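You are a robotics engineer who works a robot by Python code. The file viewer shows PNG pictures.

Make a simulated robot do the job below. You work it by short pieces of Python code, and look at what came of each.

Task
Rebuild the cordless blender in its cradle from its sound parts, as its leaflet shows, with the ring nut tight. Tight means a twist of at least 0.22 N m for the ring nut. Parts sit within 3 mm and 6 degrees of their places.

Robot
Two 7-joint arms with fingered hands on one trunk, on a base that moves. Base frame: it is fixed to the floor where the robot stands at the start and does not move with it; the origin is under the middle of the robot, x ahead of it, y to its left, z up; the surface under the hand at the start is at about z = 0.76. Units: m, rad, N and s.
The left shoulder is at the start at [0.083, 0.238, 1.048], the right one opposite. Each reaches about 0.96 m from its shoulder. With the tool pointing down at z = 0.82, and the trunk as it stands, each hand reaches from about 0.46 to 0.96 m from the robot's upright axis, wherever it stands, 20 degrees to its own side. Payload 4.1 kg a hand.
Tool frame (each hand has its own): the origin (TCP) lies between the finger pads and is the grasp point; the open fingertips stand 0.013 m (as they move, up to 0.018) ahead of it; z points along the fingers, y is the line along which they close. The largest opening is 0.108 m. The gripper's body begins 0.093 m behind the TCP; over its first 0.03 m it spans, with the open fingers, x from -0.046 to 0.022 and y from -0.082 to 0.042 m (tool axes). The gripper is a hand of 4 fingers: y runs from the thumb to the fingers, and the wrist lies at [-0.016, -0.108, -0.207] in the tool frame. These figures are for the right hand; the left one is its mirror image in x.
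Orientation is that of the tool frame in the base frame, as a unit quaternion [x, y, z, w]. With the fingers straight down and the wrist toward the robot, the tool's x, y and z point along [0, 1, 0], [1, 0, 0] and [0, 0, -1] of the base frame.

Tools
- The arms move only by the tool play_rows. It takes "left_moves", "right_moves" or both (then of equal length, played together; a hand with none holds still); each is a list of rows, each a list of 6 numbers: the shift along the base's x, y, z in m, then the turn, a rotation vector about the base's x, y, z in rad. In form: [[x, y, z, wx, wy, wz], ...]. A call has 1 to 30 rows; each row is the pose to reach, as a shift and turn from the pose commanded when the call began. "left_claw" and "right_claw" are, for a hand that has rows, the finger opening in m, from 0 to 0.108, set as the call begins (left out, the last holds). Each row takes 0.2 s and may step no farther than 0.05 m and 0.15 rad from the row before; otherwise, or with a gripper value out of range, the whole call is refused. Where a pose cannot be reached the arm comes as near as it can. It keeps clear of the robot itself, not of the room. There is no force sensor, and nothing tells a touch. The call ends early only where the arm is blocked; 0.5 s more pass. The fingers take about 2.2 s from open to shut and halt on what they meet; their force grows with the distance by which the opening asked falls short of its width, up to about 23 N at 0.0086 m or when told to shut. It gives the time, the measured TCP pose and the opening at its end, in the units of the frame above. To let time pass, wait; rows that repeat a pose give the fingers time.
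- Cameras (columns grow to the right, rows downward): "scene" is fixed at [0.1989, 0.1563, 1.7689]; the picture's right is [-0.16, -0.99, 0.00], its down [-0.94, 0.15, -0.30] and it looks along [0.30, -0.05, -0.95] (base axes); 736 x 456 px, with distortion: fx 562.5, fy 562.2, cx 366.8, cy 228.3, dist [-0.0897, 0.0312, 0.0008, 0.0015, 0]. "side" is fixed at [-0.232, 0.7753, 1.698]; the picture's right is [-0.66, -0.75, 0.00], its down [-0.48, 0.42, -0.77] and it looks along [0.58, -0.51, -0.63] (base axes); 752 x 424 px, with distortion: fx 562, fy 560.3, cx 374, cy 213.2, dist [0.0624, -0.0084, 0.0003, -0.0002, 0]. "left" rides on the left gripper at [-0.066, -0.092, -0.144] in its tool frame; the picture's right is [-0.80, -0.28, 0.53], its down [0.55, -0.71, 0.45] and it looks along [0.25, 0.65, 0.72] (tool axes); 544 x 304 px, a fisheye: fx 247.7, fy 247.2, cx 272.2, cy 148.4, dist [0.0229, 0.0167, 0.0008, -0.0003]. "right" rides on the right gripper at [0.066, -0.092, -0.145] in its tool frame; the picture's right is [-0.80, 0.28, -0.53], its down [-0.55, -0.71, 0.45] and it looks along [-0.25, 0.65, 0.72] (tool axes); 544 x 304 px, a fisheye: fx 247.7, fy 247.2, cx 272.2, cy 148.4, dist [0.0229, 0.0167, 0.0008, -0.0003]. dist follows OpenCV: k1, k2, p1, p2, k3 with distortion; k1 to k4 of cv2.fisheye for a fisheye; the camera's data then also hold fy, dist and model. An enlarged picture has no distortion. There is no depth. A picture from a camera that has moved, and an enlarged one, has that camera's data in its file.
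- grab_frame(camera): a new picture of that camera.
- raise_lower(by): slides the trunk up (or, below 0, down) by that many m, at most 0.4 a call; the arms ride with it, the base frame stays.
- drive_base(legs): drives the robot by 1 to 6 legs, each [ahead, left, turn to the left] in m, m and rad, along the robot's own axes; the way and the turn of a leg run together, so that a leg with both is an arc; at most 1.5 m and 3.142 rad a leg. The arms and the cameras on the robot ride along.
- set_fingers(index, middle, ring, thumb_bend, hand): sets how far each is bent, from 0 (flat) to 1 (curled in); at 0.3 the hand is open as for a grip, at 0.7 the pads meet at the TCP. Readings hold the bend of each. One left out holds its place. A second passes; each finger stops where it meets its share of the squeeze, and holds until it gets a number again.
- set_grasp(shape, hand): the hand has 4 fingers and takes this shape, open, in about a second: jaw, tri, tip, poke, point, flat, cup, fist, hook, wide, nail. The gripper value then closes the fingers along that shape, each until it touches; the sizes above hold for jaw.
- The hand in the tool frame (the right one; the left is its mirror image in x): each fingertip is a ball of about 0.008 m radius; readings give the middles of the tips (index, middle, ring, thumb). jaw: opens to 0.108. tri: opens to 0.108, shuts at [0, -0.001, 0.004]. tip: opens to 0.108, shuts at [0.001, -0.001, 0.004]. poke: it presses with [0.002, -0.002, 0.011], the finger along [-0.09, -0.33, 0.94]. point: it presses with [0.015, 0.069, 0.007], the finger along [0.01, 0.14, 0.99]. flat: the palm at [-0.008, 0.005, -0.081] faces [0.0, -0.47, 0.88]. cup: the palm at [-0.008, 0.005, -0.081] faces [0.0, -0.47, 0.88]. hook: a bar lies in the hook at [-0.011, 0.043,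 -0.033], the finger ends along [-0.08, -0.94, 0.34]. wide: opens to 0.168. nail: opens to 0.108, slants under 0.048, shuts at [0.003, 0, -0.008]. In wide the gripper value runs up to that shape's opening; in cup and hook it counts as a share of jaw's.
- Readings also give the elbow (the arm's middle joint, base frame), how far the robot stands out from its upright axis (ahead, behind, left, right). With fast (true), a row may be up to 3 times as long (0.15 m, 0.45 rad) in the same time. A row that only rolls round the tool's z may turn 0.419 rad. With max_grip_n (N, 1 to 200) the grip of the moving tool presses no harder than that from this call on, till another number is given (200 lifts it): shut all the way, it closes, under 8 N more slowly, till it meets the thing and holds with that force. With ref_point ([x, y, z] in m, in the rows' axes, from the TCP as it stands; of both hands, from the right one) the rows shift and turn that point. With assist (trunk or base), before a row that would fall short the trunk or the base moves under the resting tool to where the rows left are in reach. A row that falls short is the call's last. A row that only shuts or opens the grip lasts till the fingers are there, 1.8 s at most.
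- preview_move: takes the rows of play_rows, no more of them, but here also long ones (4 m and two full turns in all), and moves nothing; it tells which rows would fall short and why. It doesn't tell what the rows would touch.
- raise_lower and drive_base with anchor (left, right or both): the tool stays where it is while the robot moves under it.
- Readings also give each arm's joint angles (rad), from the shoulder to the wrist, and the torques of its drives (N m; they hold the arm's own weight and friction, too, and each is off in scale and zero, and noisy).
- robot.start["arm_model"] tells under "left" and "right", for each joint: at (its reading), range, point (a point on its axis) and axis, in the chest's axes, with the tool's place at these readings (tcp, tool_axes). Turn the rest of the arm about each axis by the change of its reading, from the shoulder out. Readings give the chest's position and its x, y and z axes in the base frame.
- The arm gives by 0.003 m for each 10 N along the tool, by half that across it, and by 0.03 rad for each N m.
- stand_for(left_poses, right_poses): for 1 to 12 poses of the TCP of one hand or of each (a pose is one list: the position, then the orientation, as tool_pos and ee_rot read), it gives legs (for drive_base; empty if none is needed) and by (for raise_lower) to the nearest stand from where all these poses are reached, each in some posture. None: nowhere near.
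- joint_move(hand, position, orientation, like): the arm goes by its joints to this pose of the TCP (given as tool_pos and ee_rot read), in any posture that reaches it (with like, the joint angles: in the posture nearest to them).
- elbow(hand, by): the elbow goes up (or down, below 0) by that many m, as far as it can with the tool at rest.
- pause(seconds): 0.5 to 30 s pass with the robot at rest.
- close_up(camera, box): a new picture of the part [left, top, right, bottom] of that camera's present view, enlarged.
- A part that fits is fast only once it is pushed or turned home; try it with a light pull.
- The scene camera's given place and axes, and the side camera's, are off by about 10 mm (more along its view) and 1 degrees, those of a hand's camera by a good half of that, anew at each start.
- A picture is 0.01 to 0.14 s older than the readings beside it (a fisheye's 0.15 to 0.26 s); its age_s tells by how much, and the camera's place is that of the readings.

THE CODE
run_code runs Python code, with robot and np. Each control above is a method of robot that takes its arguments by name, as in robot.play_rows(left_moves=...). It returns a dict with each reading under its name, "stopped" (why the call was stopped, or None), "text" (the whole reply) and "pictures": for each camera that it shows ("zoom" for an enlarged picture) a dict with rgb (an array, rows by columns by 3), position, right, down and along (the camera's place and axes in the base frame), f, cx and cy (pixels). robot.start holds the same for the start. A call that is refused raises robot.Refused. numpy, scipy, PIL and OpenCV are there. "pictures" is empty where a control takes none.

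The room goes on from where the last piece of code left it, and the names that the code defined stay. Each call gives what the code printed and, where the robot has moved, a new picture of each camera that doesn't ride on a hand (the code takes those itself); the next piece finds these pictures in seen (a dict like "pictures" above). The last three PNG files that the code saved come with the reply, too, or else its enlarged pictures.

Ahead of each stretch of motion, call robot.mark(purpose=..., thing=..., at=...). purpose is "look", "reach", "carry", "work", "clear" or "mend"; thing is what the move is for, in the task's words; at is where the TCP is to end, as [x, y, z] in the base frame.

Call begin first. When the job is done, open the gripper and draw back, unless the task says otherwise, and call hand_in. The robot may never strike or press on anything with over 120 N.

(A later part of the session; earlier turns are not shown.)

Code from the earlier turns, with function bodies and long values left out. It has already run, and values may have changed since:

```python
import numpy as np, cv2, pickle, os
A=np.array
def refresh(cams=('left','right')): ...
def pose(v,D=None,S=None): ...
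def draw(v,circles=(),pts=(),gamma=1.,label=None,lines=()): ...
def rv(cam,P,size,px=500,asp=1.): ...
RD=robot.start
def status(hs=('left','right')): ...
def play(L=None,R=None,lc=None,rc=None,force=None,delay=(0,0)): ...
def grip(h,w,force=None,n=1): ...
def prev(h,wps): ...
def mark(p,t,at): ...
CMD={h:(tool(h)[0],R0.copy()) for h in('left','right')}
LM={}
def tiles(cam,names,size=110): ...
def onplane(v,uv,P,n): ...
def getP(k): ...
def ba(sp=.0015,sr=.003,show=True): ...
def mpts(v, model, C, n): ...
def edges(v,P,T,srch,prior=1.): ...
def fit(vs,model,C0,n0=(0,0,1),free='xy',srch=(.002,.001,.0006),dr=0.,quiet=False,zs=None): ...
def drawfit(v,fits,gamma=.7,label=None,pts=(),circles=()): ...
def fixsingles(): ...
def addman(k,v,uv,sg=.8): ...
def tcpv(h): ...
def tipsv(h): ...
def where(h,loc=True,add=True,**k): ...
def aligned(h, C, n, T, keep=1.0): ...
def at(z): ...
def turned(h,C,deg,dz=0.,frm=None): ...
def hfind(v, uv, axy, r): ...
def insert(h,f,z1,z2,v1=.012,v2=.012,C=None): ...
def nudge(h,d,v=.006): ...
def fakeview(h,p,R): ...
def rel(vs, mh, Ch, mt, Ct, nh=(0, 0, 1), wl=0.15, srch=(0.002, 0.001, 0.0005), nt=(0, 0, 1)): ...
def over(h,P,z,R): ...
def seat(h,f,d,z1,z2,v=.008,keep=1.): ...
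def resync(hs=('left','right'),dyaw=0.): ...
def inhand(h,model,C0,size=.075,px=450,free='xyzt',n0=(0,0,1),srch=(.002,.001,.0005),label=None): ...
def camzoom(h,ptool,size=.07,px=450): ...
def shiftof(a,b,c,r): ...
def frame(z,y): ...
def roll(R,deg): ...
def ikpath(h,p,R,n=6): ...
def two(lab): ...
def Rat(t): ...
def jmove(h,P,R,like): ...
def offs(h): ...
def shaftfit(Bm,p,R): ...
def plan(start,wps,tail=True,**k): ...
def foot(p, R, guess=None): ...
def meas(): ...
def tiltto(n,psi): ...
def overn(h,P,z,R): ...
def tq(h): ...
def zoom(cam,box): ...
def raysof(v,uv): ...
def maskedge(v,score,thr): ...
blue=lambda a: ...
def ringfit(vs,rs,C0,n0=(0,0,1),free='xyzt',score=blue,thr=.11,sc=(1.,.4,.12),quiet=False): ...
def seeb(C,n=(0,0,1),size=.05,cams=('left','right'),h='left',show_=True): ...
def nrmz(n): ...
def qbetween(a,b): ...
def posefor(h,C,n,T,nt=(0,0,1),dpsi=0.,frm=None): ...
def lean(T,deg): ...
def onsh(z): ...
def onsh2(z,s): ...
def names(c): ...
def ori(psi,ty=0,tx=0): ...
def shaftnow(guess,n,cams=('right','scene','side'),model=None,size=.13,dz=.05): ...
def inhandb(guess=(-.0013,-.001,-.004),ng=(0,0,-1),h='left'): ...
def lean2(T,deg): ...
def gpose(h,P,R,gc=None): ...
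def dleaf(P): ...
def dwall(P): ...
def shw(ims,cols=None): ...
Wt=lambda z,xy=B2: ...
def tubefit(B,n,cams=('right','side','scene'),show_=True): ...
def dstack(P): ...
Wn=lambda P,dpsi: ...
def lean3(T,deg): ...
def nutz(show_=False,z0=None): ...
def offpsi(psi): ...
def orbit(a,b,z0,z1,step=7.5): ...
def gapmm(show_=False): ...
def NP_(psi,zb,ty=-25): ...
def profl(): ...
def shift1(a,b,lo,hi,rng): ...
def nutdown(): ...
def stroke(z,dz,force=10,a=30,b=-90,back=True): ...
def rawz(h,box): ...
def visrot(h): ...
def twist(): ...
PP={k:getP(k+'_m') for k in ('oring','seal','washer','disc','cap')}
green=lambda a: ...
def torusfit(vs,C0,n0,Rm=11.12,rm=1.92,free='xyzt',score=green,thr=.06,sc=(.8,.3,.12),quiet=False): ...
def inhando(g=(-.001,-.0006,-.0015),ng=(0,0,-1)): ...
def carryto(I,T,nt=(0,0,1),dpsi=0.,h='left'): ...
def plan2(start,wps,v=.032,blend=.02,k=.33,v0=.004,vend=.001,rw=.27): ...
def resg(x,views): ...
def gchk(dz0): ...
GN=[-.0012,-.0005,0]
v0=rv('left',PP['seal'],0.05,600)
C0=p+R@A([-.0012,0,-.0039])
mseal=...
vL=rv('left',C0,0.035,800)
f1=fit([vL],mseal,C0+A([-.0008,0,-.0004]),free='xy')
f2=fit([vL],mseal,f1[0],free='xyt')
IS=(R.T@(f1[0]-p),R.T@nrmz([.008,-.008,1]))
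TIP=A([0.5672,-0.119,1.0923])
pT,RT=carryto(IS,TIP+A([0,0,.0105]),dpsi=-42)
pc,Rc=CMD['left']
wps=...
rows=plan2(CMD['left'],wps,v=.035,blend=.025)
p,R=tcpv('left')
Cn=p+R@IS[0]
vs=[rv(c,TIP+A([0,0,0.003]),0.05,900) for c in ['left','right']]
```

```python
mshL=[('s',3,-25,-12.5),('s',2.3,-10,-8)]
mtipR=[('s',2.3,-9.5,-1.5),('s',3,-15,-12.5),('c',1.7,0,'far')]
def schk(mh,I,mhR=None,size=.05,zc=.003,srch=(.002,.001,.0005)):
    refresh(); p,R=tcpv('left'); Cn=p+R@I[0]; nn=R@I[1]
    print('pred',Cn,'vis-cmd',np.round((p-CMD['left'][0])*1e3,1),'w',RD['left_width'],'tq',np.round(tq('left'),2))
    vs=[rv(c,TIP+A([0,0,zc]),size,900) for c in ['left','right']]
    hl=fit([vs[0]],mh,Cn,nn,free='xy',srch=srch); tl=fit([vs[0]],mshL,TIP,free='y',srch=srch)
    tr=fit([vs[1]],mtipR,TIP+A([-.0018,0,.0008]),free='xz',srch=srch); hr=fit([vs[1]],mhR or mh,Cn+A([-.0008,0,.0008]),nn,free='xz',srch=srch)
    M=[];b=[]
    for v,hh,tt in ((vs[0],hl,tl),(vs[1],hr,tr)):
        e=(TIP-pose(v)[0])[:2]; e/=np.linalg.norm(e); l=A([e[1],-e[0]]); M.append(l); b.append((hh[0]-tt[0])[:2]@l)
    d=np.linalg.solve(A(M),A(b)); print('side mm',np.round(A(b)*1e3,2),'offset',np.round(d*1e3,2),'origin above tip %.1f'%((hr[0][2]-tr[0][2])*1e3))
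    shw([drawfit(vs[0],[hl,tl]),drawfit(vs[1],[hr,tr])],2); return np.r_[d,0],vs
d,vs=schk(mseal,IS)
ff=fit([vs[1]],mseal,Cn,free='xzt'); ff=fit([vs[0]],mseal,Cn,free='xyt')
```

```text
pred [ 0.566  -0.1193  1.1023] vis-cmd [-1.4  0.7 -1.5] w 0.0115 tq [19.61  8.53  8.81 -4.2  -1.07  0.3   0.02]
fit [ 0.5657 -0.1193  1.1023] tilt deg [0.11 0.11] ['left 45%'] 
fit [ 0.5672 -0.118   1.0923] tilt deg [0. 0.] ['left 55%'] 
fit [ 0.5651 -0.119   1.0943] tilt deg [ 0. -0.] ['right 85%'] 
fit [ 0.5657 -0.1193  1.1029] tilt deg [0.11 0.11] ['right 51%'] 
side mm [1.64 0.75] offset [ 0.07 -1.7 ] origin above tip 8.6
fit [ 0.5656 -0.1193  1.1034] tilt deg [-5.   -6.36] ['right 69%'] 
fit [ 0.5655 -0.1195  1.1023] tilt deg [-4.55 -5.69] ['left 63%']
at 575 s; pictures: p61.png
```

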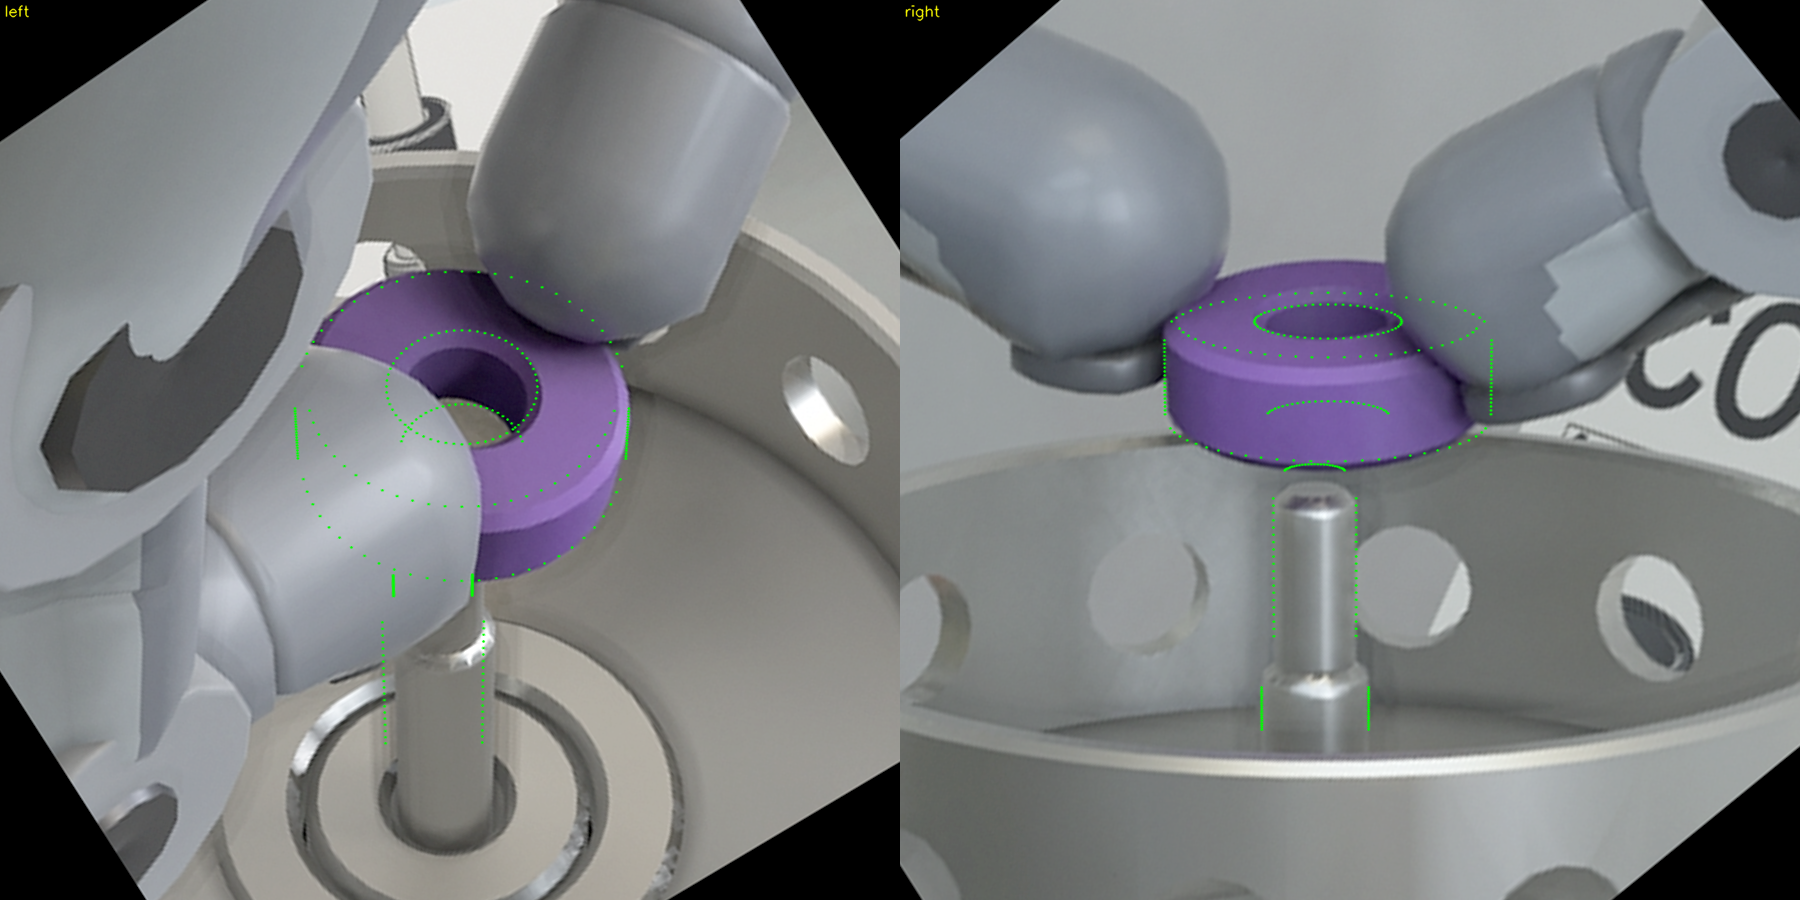

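```python
p,R=tcpv('left')
nS=nrmz([np.tan(np.radians(-4.75)),np.tan(np.radians(-6.0)),1])
hl=fit([vs[0]],mseal,A([0.5655,-0.1195,1.1023]),nS,free='xy',srch=(.0008,.0004)); hr=fit([vs[1]],mseal,A([0.5656,-0.1193,1.1034]),nS,free='xz',srch=(.0008,.0004))
tl=fit([vs[0]],mshL,A([0.5672,-0.1187,1.0923]),free='y',srch=(.0004,.0003)); tr=fit([vs[1]],mtipR,A([0.5651,-0.119,1.0933]),free='xz',srch=(.0005,.0003))
M=[];b=[]
for v,hh,tt in ((vs[0],hl,tl),(vs[1],hr,tr)):
    e=(TIP-pose(v)[0])[:2]; e/=np.linalg.norm(e); l=A([e[1],-e[0]]); M.append(l); b.append((hh[0]-tt[0])[:2]@l)
d=np.r_[np.linalg.solve(A(M),A(b)),0]; print(np.round(A(b)*1e3,2),d*1e3,hr[0][2]-tr[0][2])
IS=(R.T@(hl[0]-p),R.T@nS); print(IS)
shw([drawfit(vs[0],[hl,tl]),drawfit(vs[1],[hr,tr])],2)
```

```text
fit [ 0.5655 -0.1195  1.1023] tilt deg [-4.72 -5.97] ['left 64%'] 
fit [ 0.5657 -0.1193  1.1034] tilt deg [-4.72 -5.97] ['right 74%'] 
fit [ 0.5672 -0.1187  1.0923] tilt deg [-0. -0.] ['left 58%'] 
fit [ 0.565  -0.119   1.0932] tilt deg [-0.  0.] ['right 97%'] 
[1.19 0.68] [ 0.1856 -1.2638  0.    ] 0.010160016759904966
(array([-0.002 , -0.0014, -0.0036]), array([-0.1431,  0.0733, -0.987 ]))
at 575 s; pictures: p62.png
```

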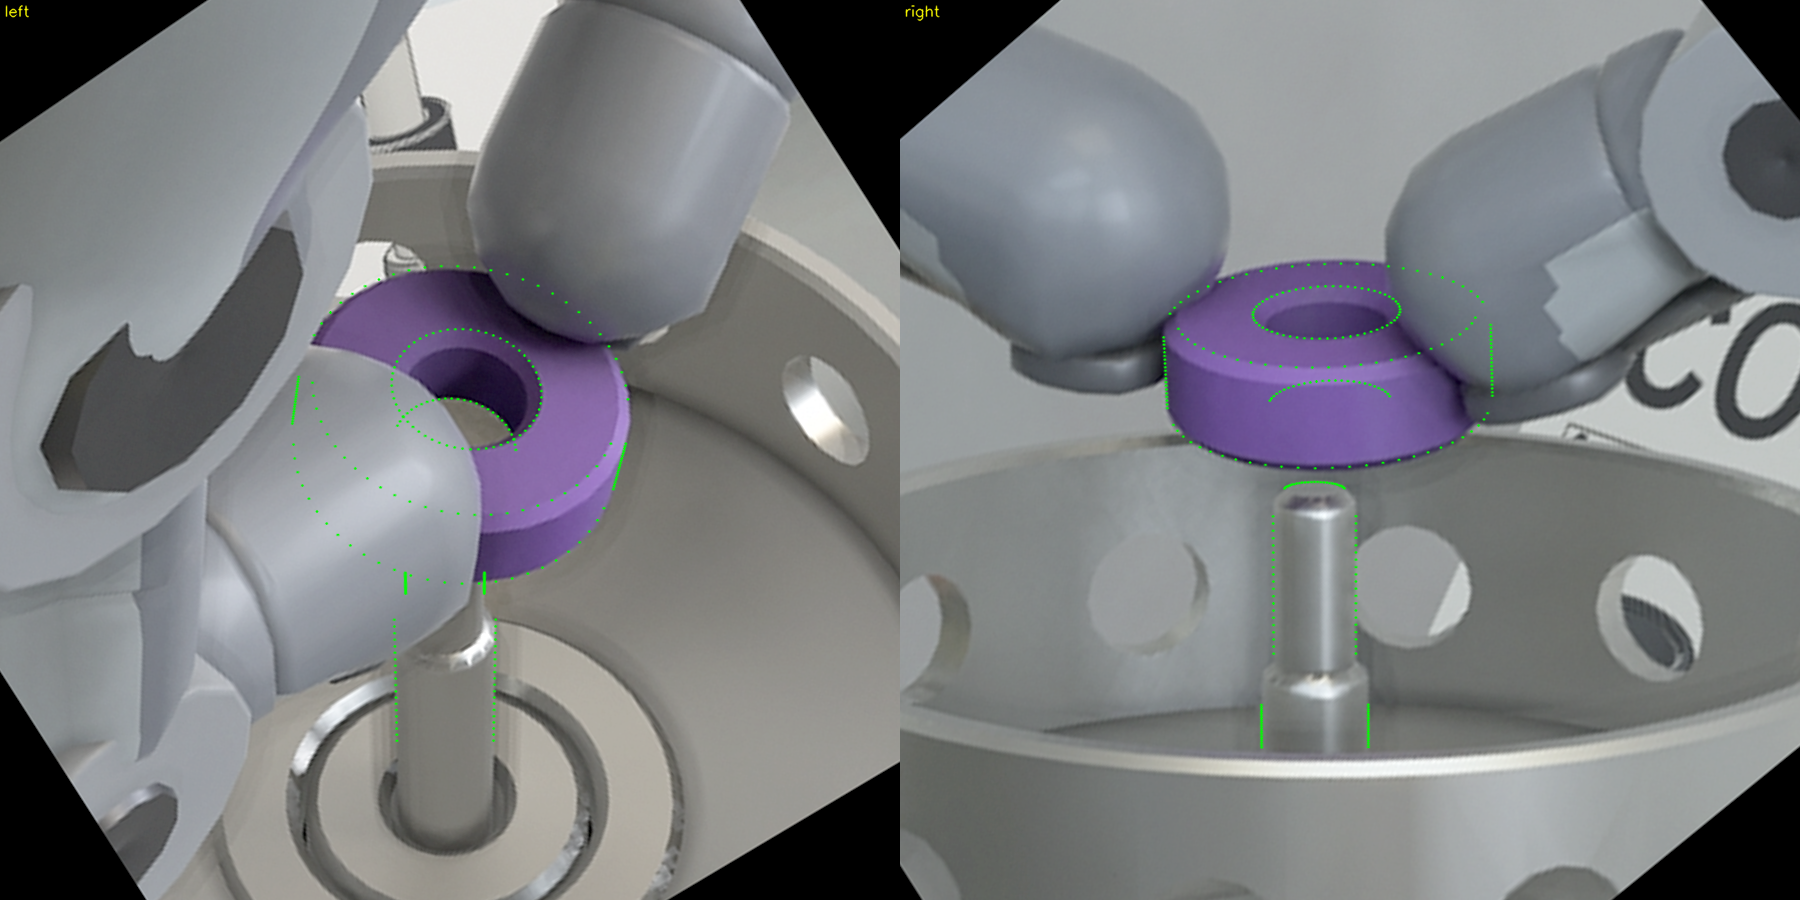

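```python
pc,Rc=CMD['left']
Cc=pc+Rc@IS[0]     # commanded-frame centre
Q=qbetween(nS,A([0,0,1.]))
pN=Cc-d+A([0,0,-.0018])+Q@(pc-Cc); RN=Q@Rc
play(L=plan2(CMD['left'],[(pN,RN)],v=.012))
def schk(mh,I,mhR=None,size=.05,zc=.003,srch=(.0012,.0006,.0004),tilt=True):
    refresh(); p,R=tcpv('left'); Cn=p+R@I[0]; nn=R@I[1]
    print('pred',Cn,np.round(np.degrees(nn[:2]),1),'vis-cmd',np.round((p-CMD['left'][0])*1e3,1),'w',RD['left_width'],'tq',np.round(tq('left'),2))
    vs=[rv(c,TIP+A([0,0,zc]),size,900) for c in ['left','right']]
    hl=fit([vs[0]],mh,Cn,nn,free='xyt' if tilt else 'xy',srch=srch)
    c=[fit([vs[0]],mshL,TIP+A([0,y,0]),free='y',srch=(.0004,.0003),quiet=True)+(vs[0]['E'][1].mean(),) for y in np.arange(-.002,.0021,.0005)]
    print('shaft cands',sorted({(round(x[0][1],4),round(x[3],2)) for x in c}))
    tl=max(c,key=lambda x:x[3])[:3]
    tr=fit([vs[1]],mtipR,A([0.5651,-0.119,1.0932]),free='xz',srch=(.0008,.0004)); hr=fit([vs[1]],mhR or mh,hl[0]+A([0,0,.001]),hl[1],free='xzt' if tilt else 'xz',srch=(.002,)+srch)
    M=[];b=[]
    for v,hh,tt in ((vs[0],hl,tl),(vs[1],hr,tr)):
        e=(TIP-pose(v)[0])[:2]; e/=np.linalg.norm(e); l=A([e[1],-e[0]]); M.append(l); b.append((hh[0]-tt[0])[:2]@l)
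    d=np.linalg.solve(A(M),A(b)); print('side mm',np.round(A(b)*1e3,2),'offset',np.round(d*1e3,2),'origin above tip %.1f'%((hr[0][2]-tr[0][2])*1e3))
    shw([drawfit(vs[0],[hl,tl]),drawfit(vs[1],[hr,tr])],2); return np.r_[d,0],vs
d,vs=schk(mseal,IS)
```

```text
pred [ 0.5661 -0.1188  1.1009] [-0.4 -0.1] vis-cmd [-0.6  0.1 -1.1] w 0.0115 tq [20.02  7.56  9.62 -3.99 -1.14  0.46 -0.06]
fit [ 0.5662 -0.1189  1.1009] tilt deg [-0.39 -0.16] ['left 64%'] 
shaft cands [(np.float64(-0.1206), np.float64(0.55)), (np.float64(-0.1206), np.float64(0.56)), (np.float64(-0.1195), np.float64(0.38)), (np.float64(-0.1195), np.float64(0.39)), (np.float64(-0.1187), np.float64(0.42)), (np.float64(-0.1176), np.float64(0.16)), (np.float64(-0.1169), np.float64(0.11))]
fit [ 0.5651 -0.119   1.0932] tilt deg [0. 0.] ['right 66%'] 
fit [ 0.5651 -0.1189  1.102 ] tilt deg [ 2.64 12.71] ['right 51%'] 
side mm [-1.24 -0.09] offset [0.41 1.17] origin above tip 8.8
at 577 s; pictures: scene, side, p63.png
```

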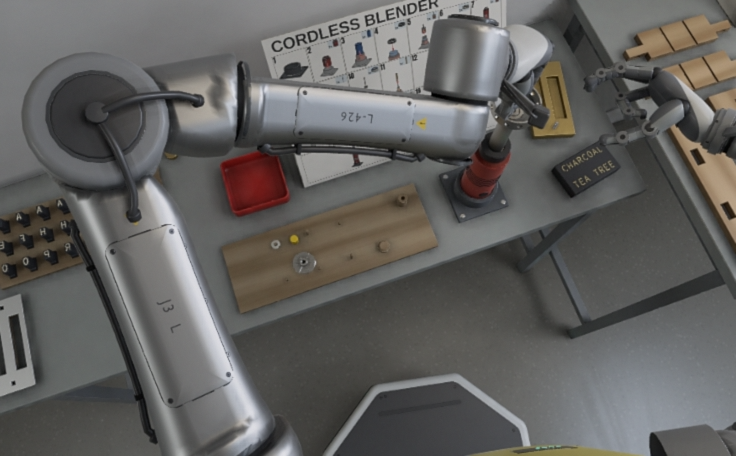

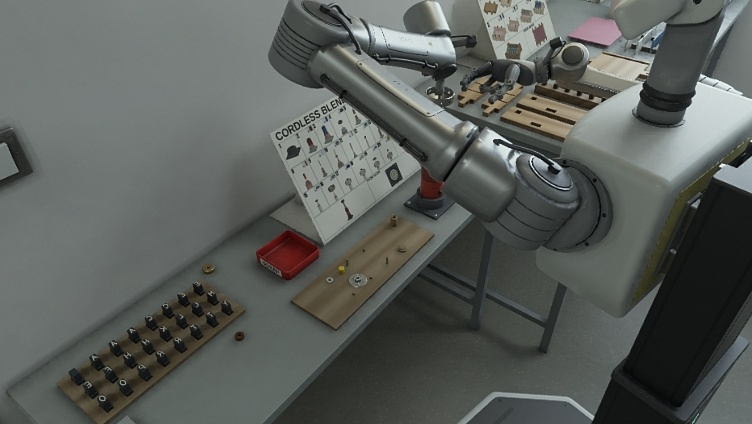

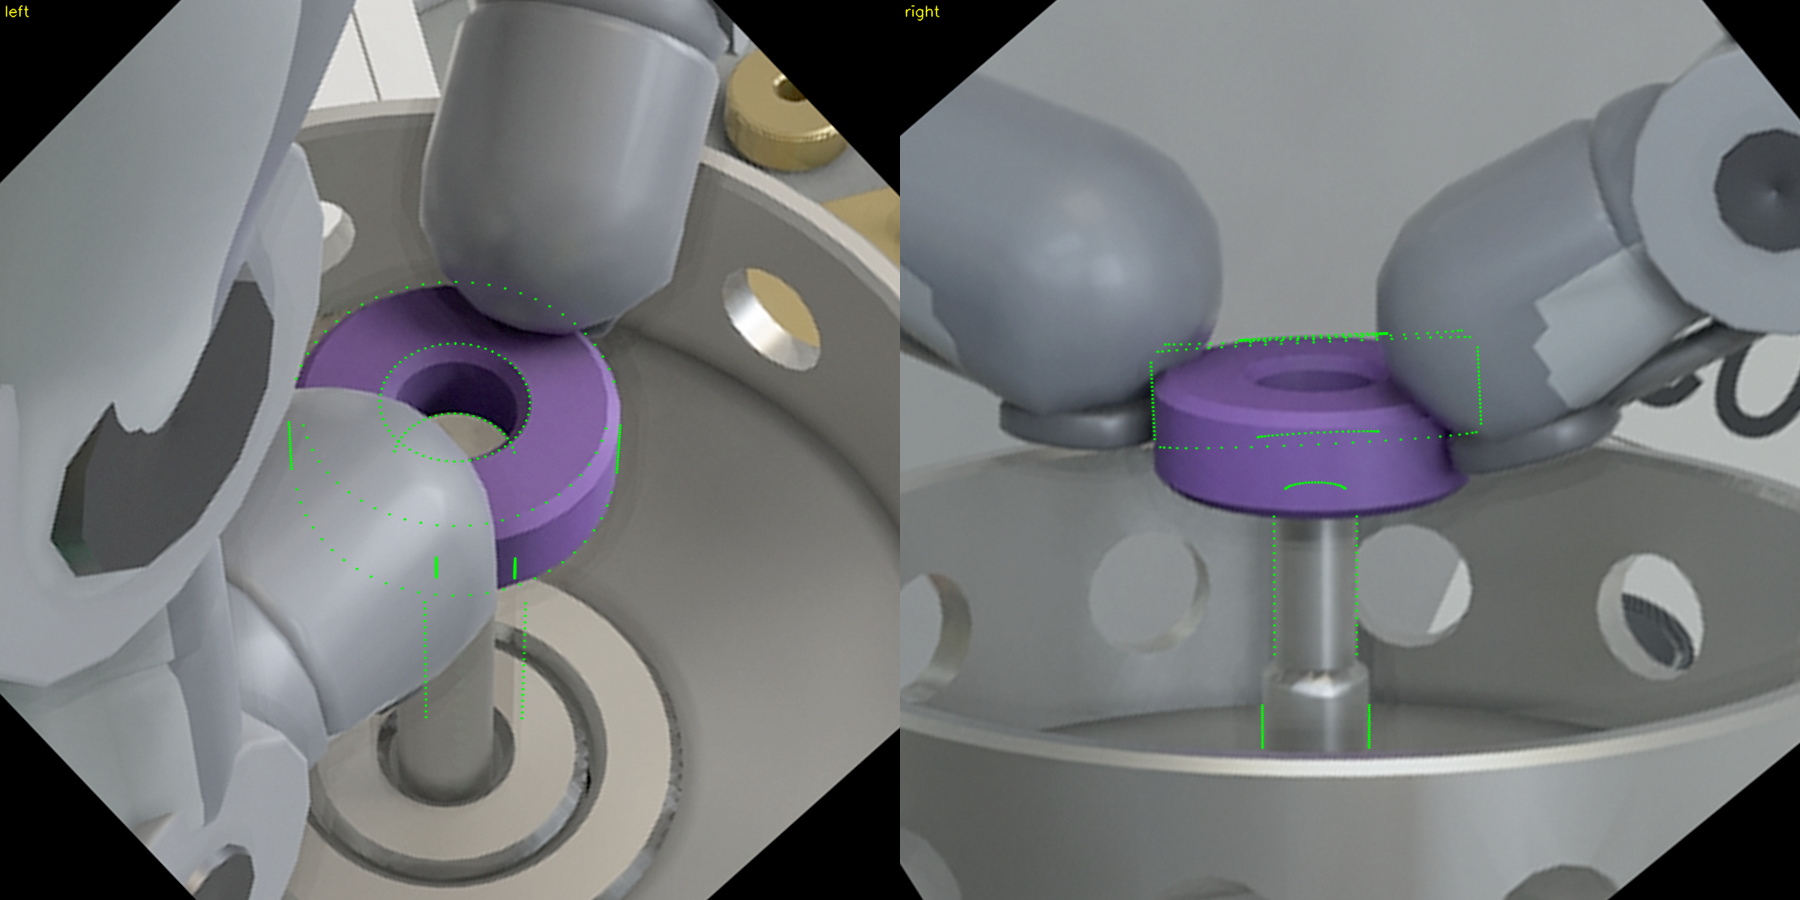

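```python
pc,Rc=CMD['left']; t0=tq('left').copy()
play(L=plan2(CMD['left'],[(pc+A([.0002,.0005,-.0003]),Rc),(pc+A([.0002,.0005,-.007]),Rc)],v=.002,blend=.0004,v0=.0006))
print('dtq',np.round(tq('left')-t0,2),RD['left_width'])
refresh()
vs=[rv('left',TIP+A([0,0,-.005]),.05,900),rv('right',TIP+A([0,0,0]),.10,900)]
shw([draw(v,gamma=.8) for v in vs],2)
```

```text
dtq [0.31 0.   0.24 0.5  0.1  0.   0.07] 0.0092
at 578 s; pictures: scene, side, p64.png
```

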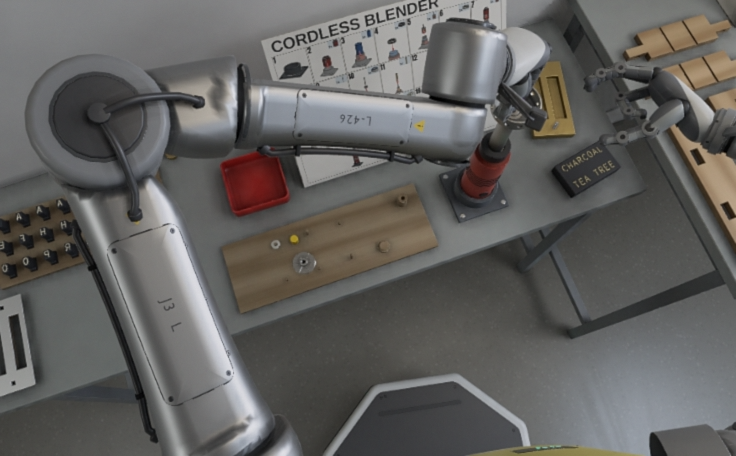

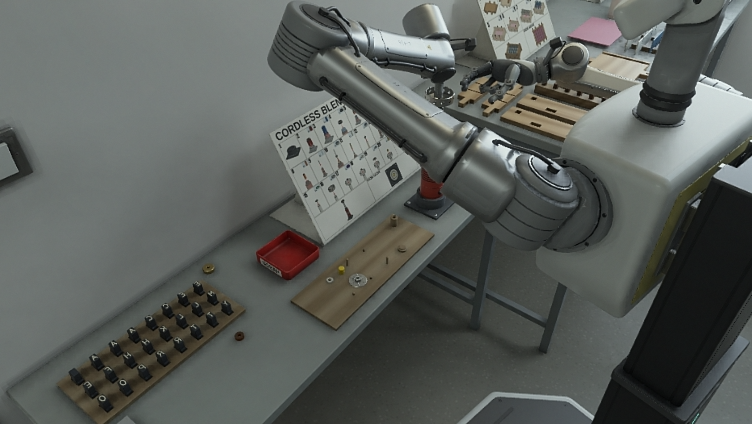

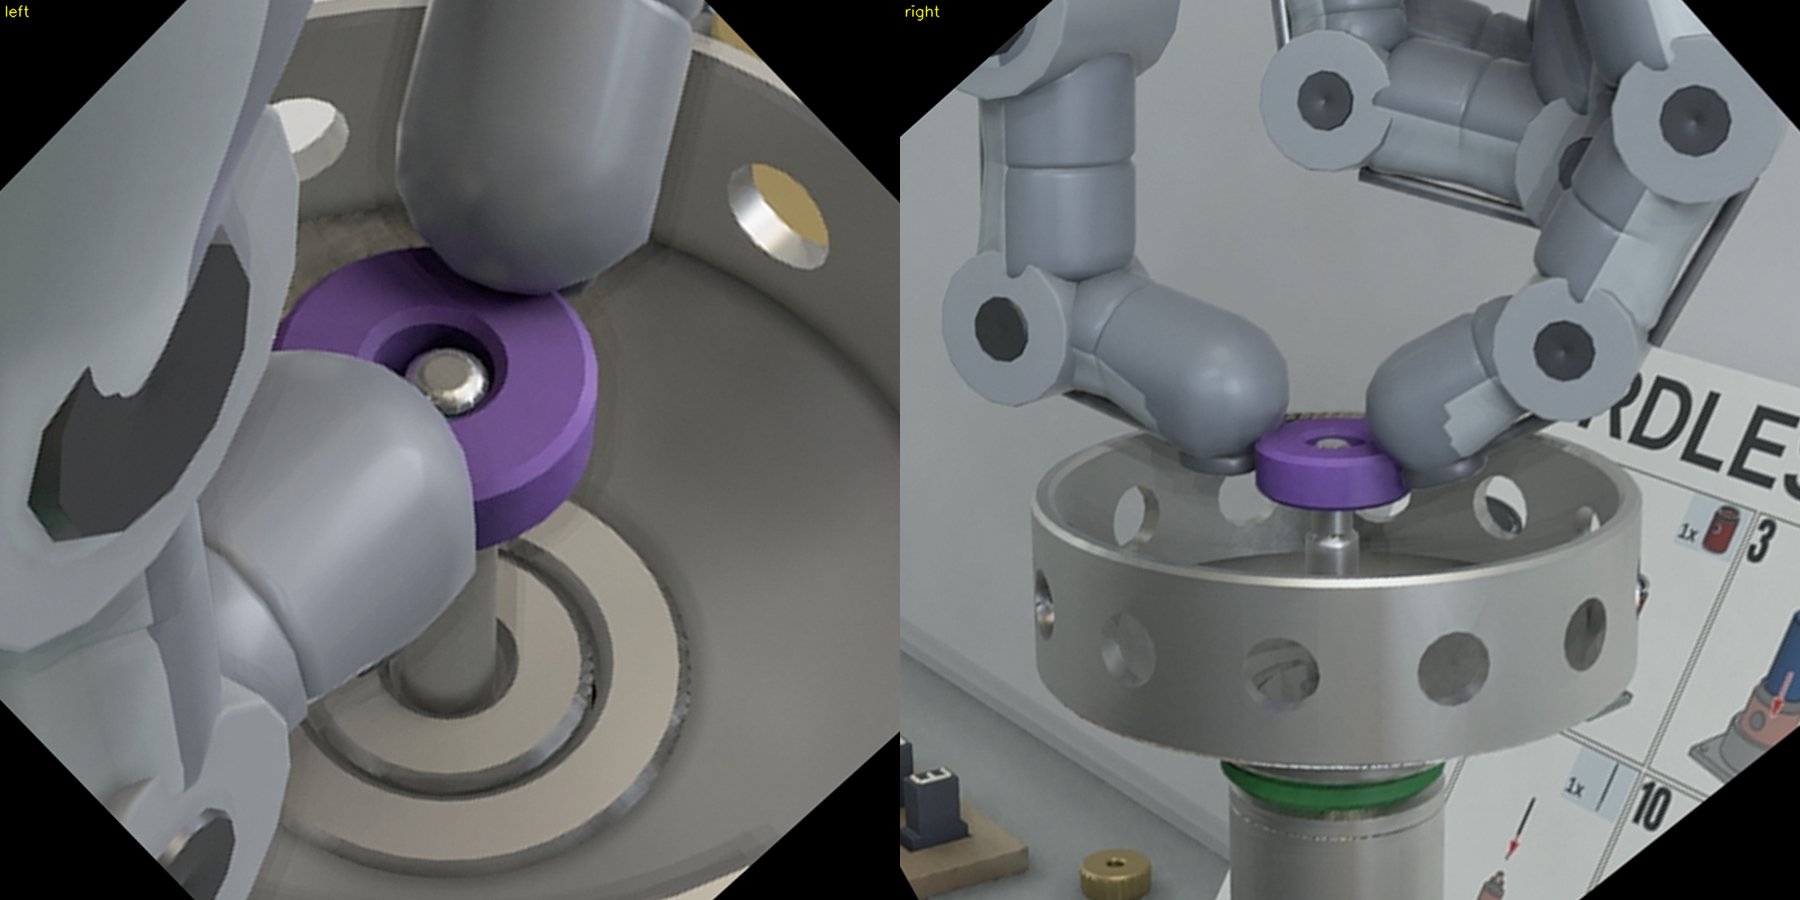

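```python
pc,Rc=CMD['left']; t0=tq('left').copy()
play(L=plan2(CMD['left'],[(pc+A([-.0004,-.0003,-.002]),Rc),(pc+A([-.0004,-.0003,-.0063]),Rc)],v=.002,blend=.001,v0=.001))
print('dtq',np.round(tq('left')-t0,2),RD['left_width'])
refresh()
vs=[rv('left',TIP+A([0,0,-.008]),.05,900),rv('right',TIP+A([0,0,0]),.10,900)]
shw([draw(v,gamma=.8) for v in vs],2)
```

```text
dtq [-0.96 -1.63 -2.29  0.03  0.38 -0.04 -0.16] 0.0092
at 579 s; pictures: scene, side, p65.png
```

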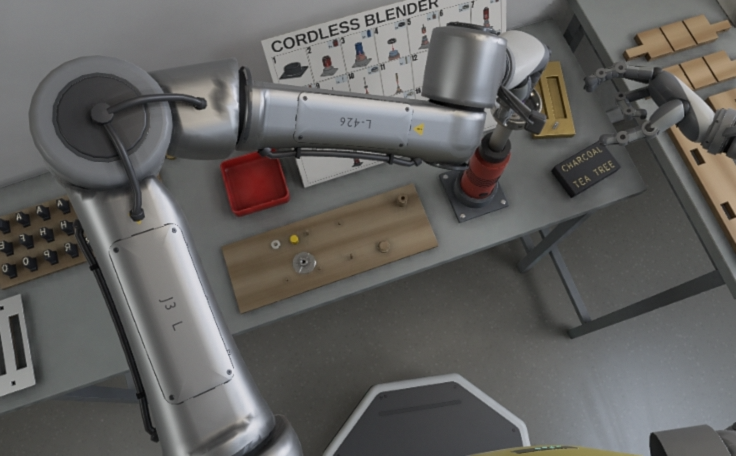

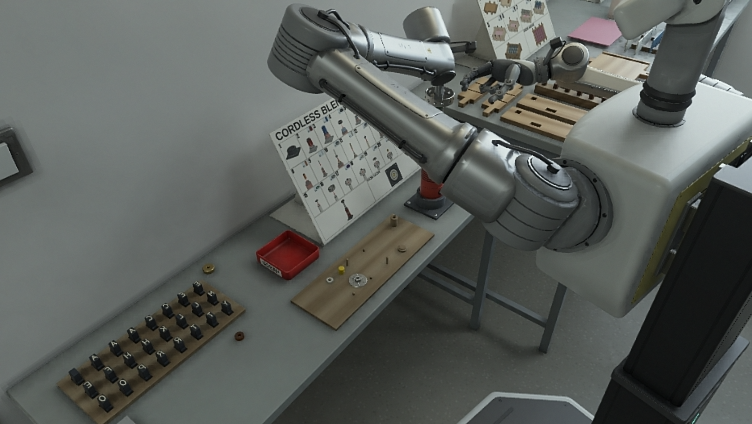

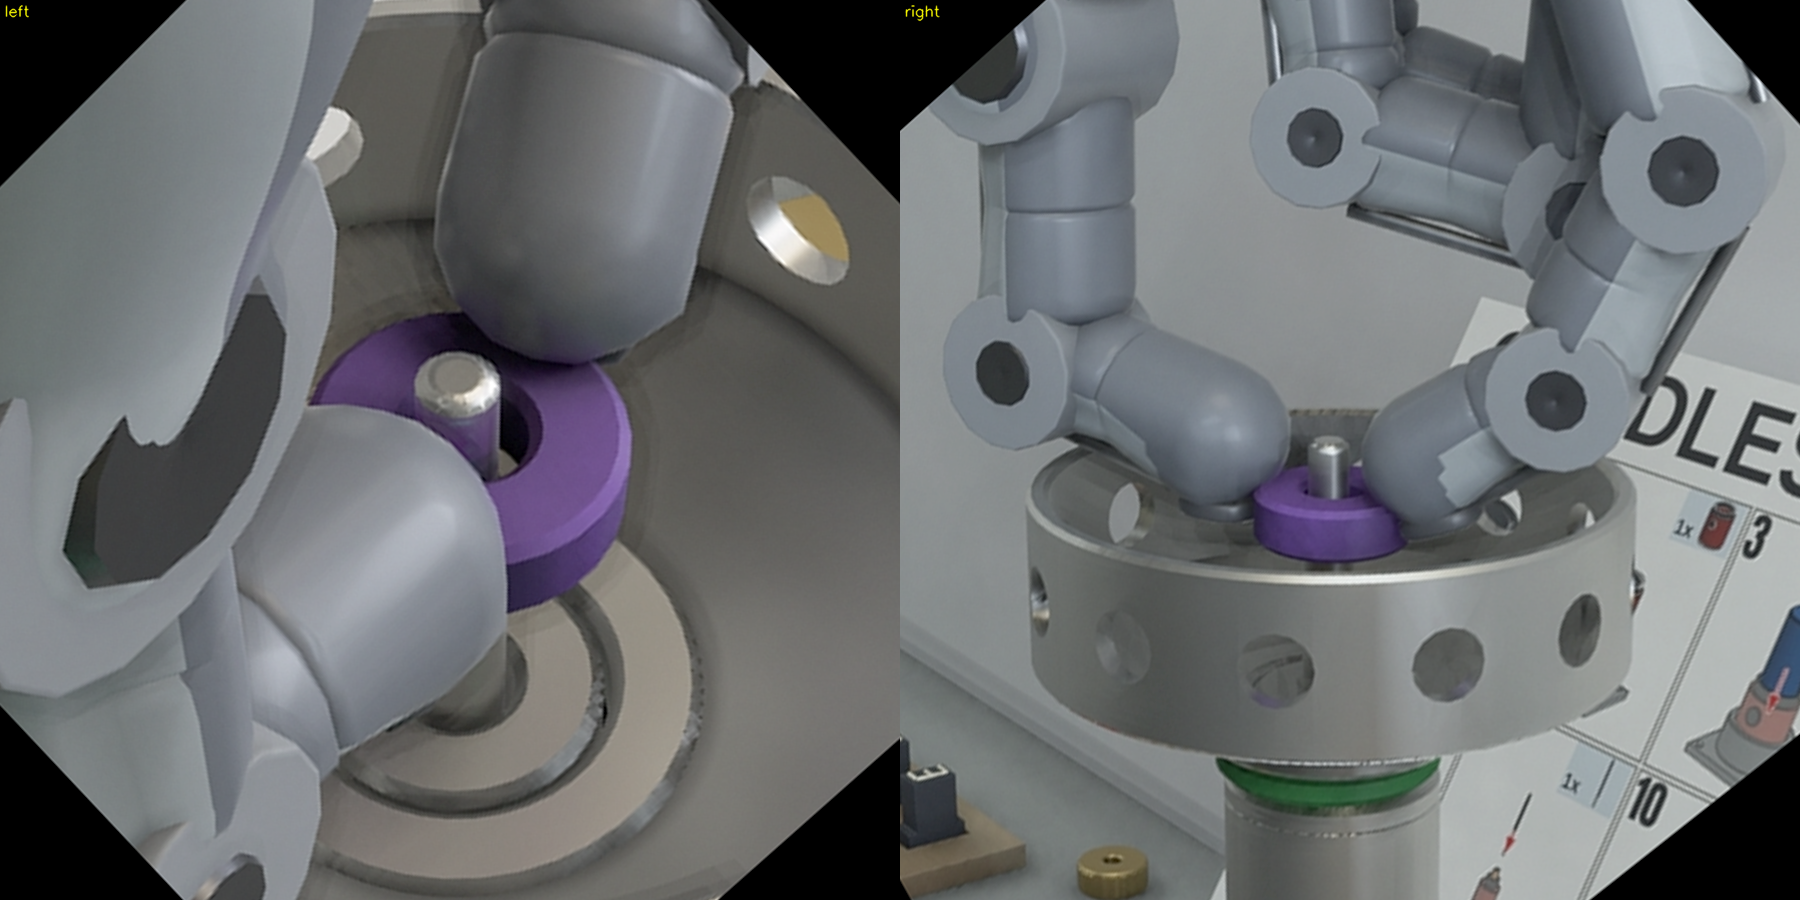

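```python
pc,Rc=CMD['left']
mark('clear','seal',pc+A([0,0,.03]))
play(L=[(pc+A([.0001,.0004,.0005]),Rc),(pc+A([.0001,.0004,.001]),Rc),(pc+A([.0001,.0004,.0012]),Rc)],lc=.019)
print('dtq',np.round(tq('left')-t0,2),RD['left_width'])
refresh()
vs=[rv('left',TIP+A([0,0,-.015]),.05,900),rv('right',TIP+A([0,0,-.01]),.10,900)]
shw([draw(v,gamma=.8) for v in vs],2)
```

```text
dtq [-1.    0.22 -0.68  0.78  0.08 -0.14  0.  ] 0.02
at 581 s; pictures: scene, side, p66.png
```

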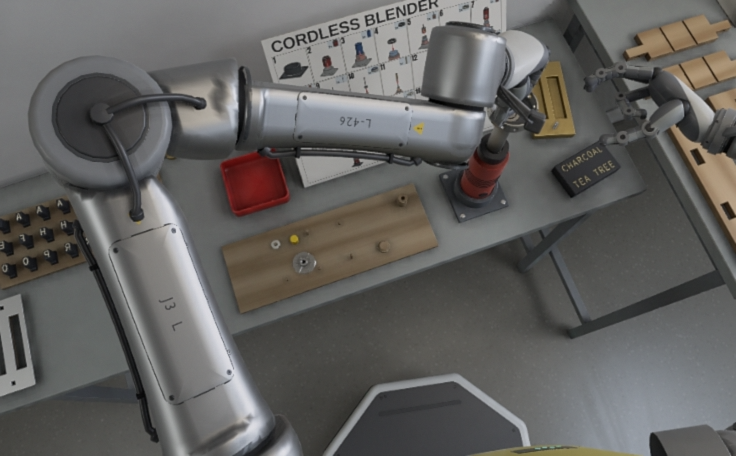

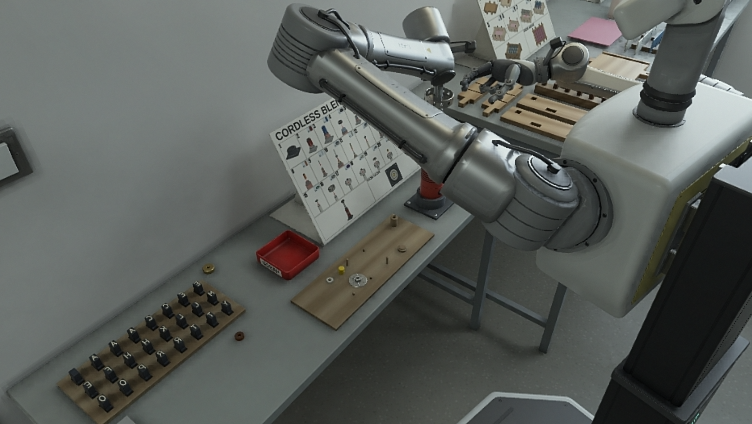

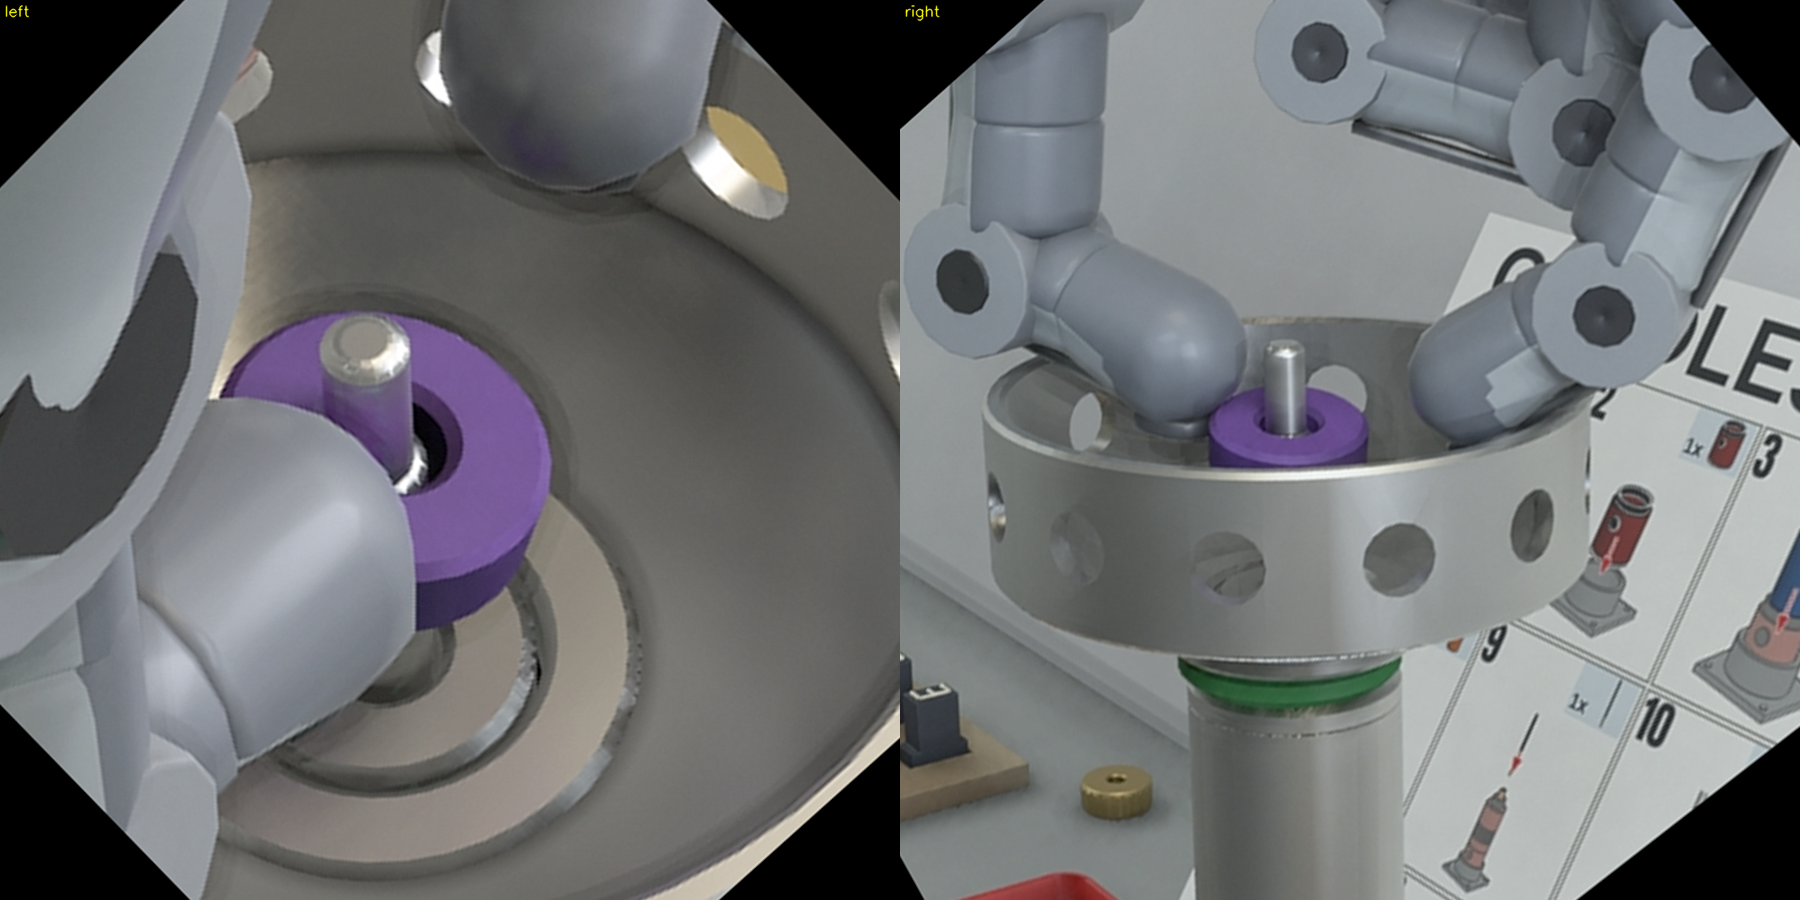

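```python
nudge('left',[0,0,.007],v=.002)
print('dtq',np.round(tq('left')-t0,2),RD['left_width'])
refresh()
vs=[rv('left',TIP+A([0,0,-.015]),.05,900),rv('right',TIP+A([0,0,-.01]),.10,900)]
shw([draw(v,gamma=.8) for v in vs],2)
```

```text
dtq [-0.16  0.23 -0.27 -0.01  0.01  0.05 -0.06] 0.02
at 583 s; pictures: scene, side, p67.png
```

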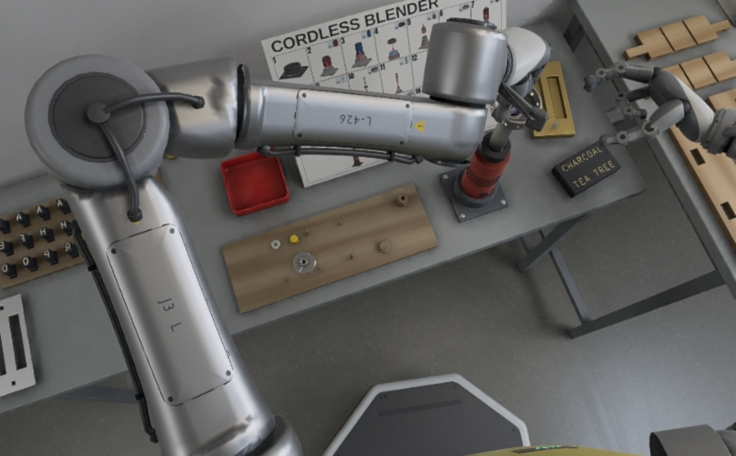

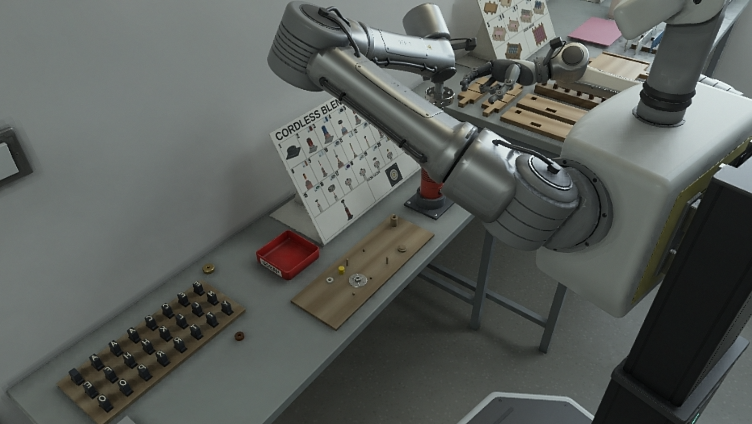

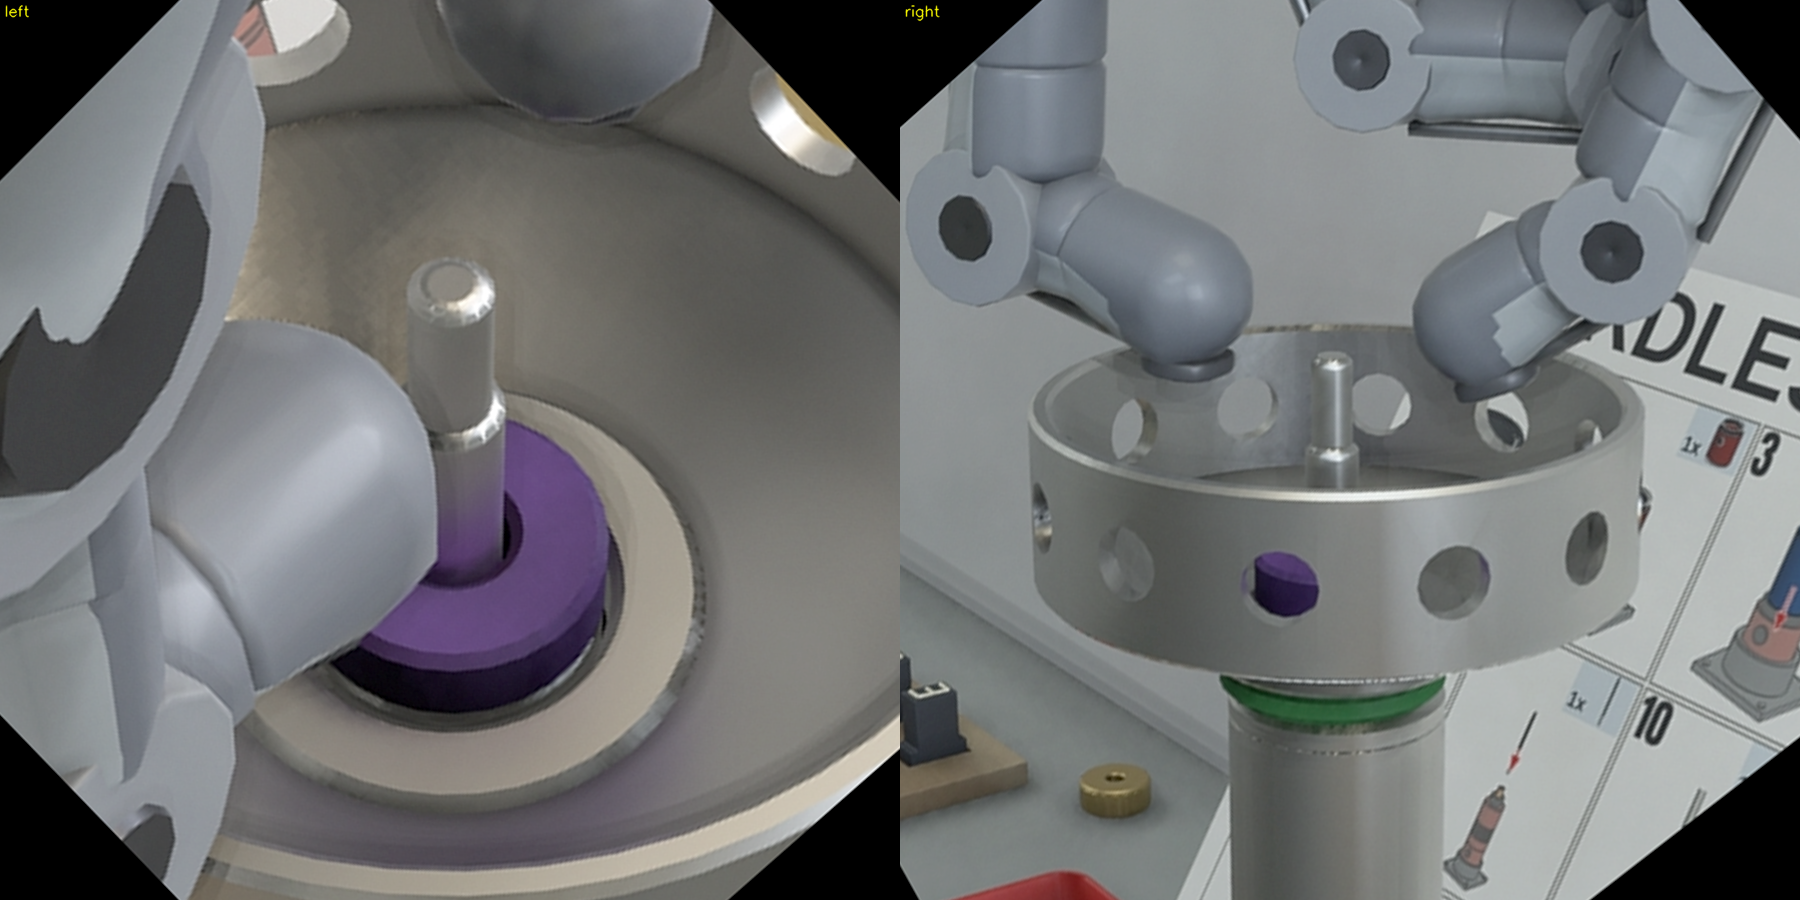

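```python
LM['seal']['on']=False
pc,Rc=CMD['left']
Rs=ori(-3,0,-2.5)
pW,_=gpose('left',A([0.5091,0.2651,0.766+.0026]),Rs,gc=GN); pW=pW+A([0,-.0013,0])
vsc=rv('scene',A([.6,.27,.77]),.3,600); 
wps=[(pc+A([0,0,.028]),Rc),(pc+A([-.015,.07,.03]),ori(-38,0,-2.5)),(A([0.52,0.19,1.0]),ori(-10,0,-2.5)),(pW+A([0,0,.09]),Rs),(pW+A([0,0,.016]),Rs)]
print(prev('left',wps)['text'])
shw([draw(vsc,pts=[A([.578,.2651,.79]),A([.5091,.2651,.77])])],1)
```

```text
every row is in reach
left fingertips at the last pose, as now bent (base frame): [[0.526, 0.262, 0.794], [0.504, 0.274, 0.835], [0.5, 0.292, 0.844], [0.491, 0.265, 0.793]]
every row is in reach
left fingertips at the last pose, as now bent (base frame): [[0.526, 0.262, 0.794], [0.504, 0.274, 0.835], [0.5, 0.292, 0.844], [0.491, 0.265, 0.793]]
at 583 s; pictures: scene, side, p68.png
```

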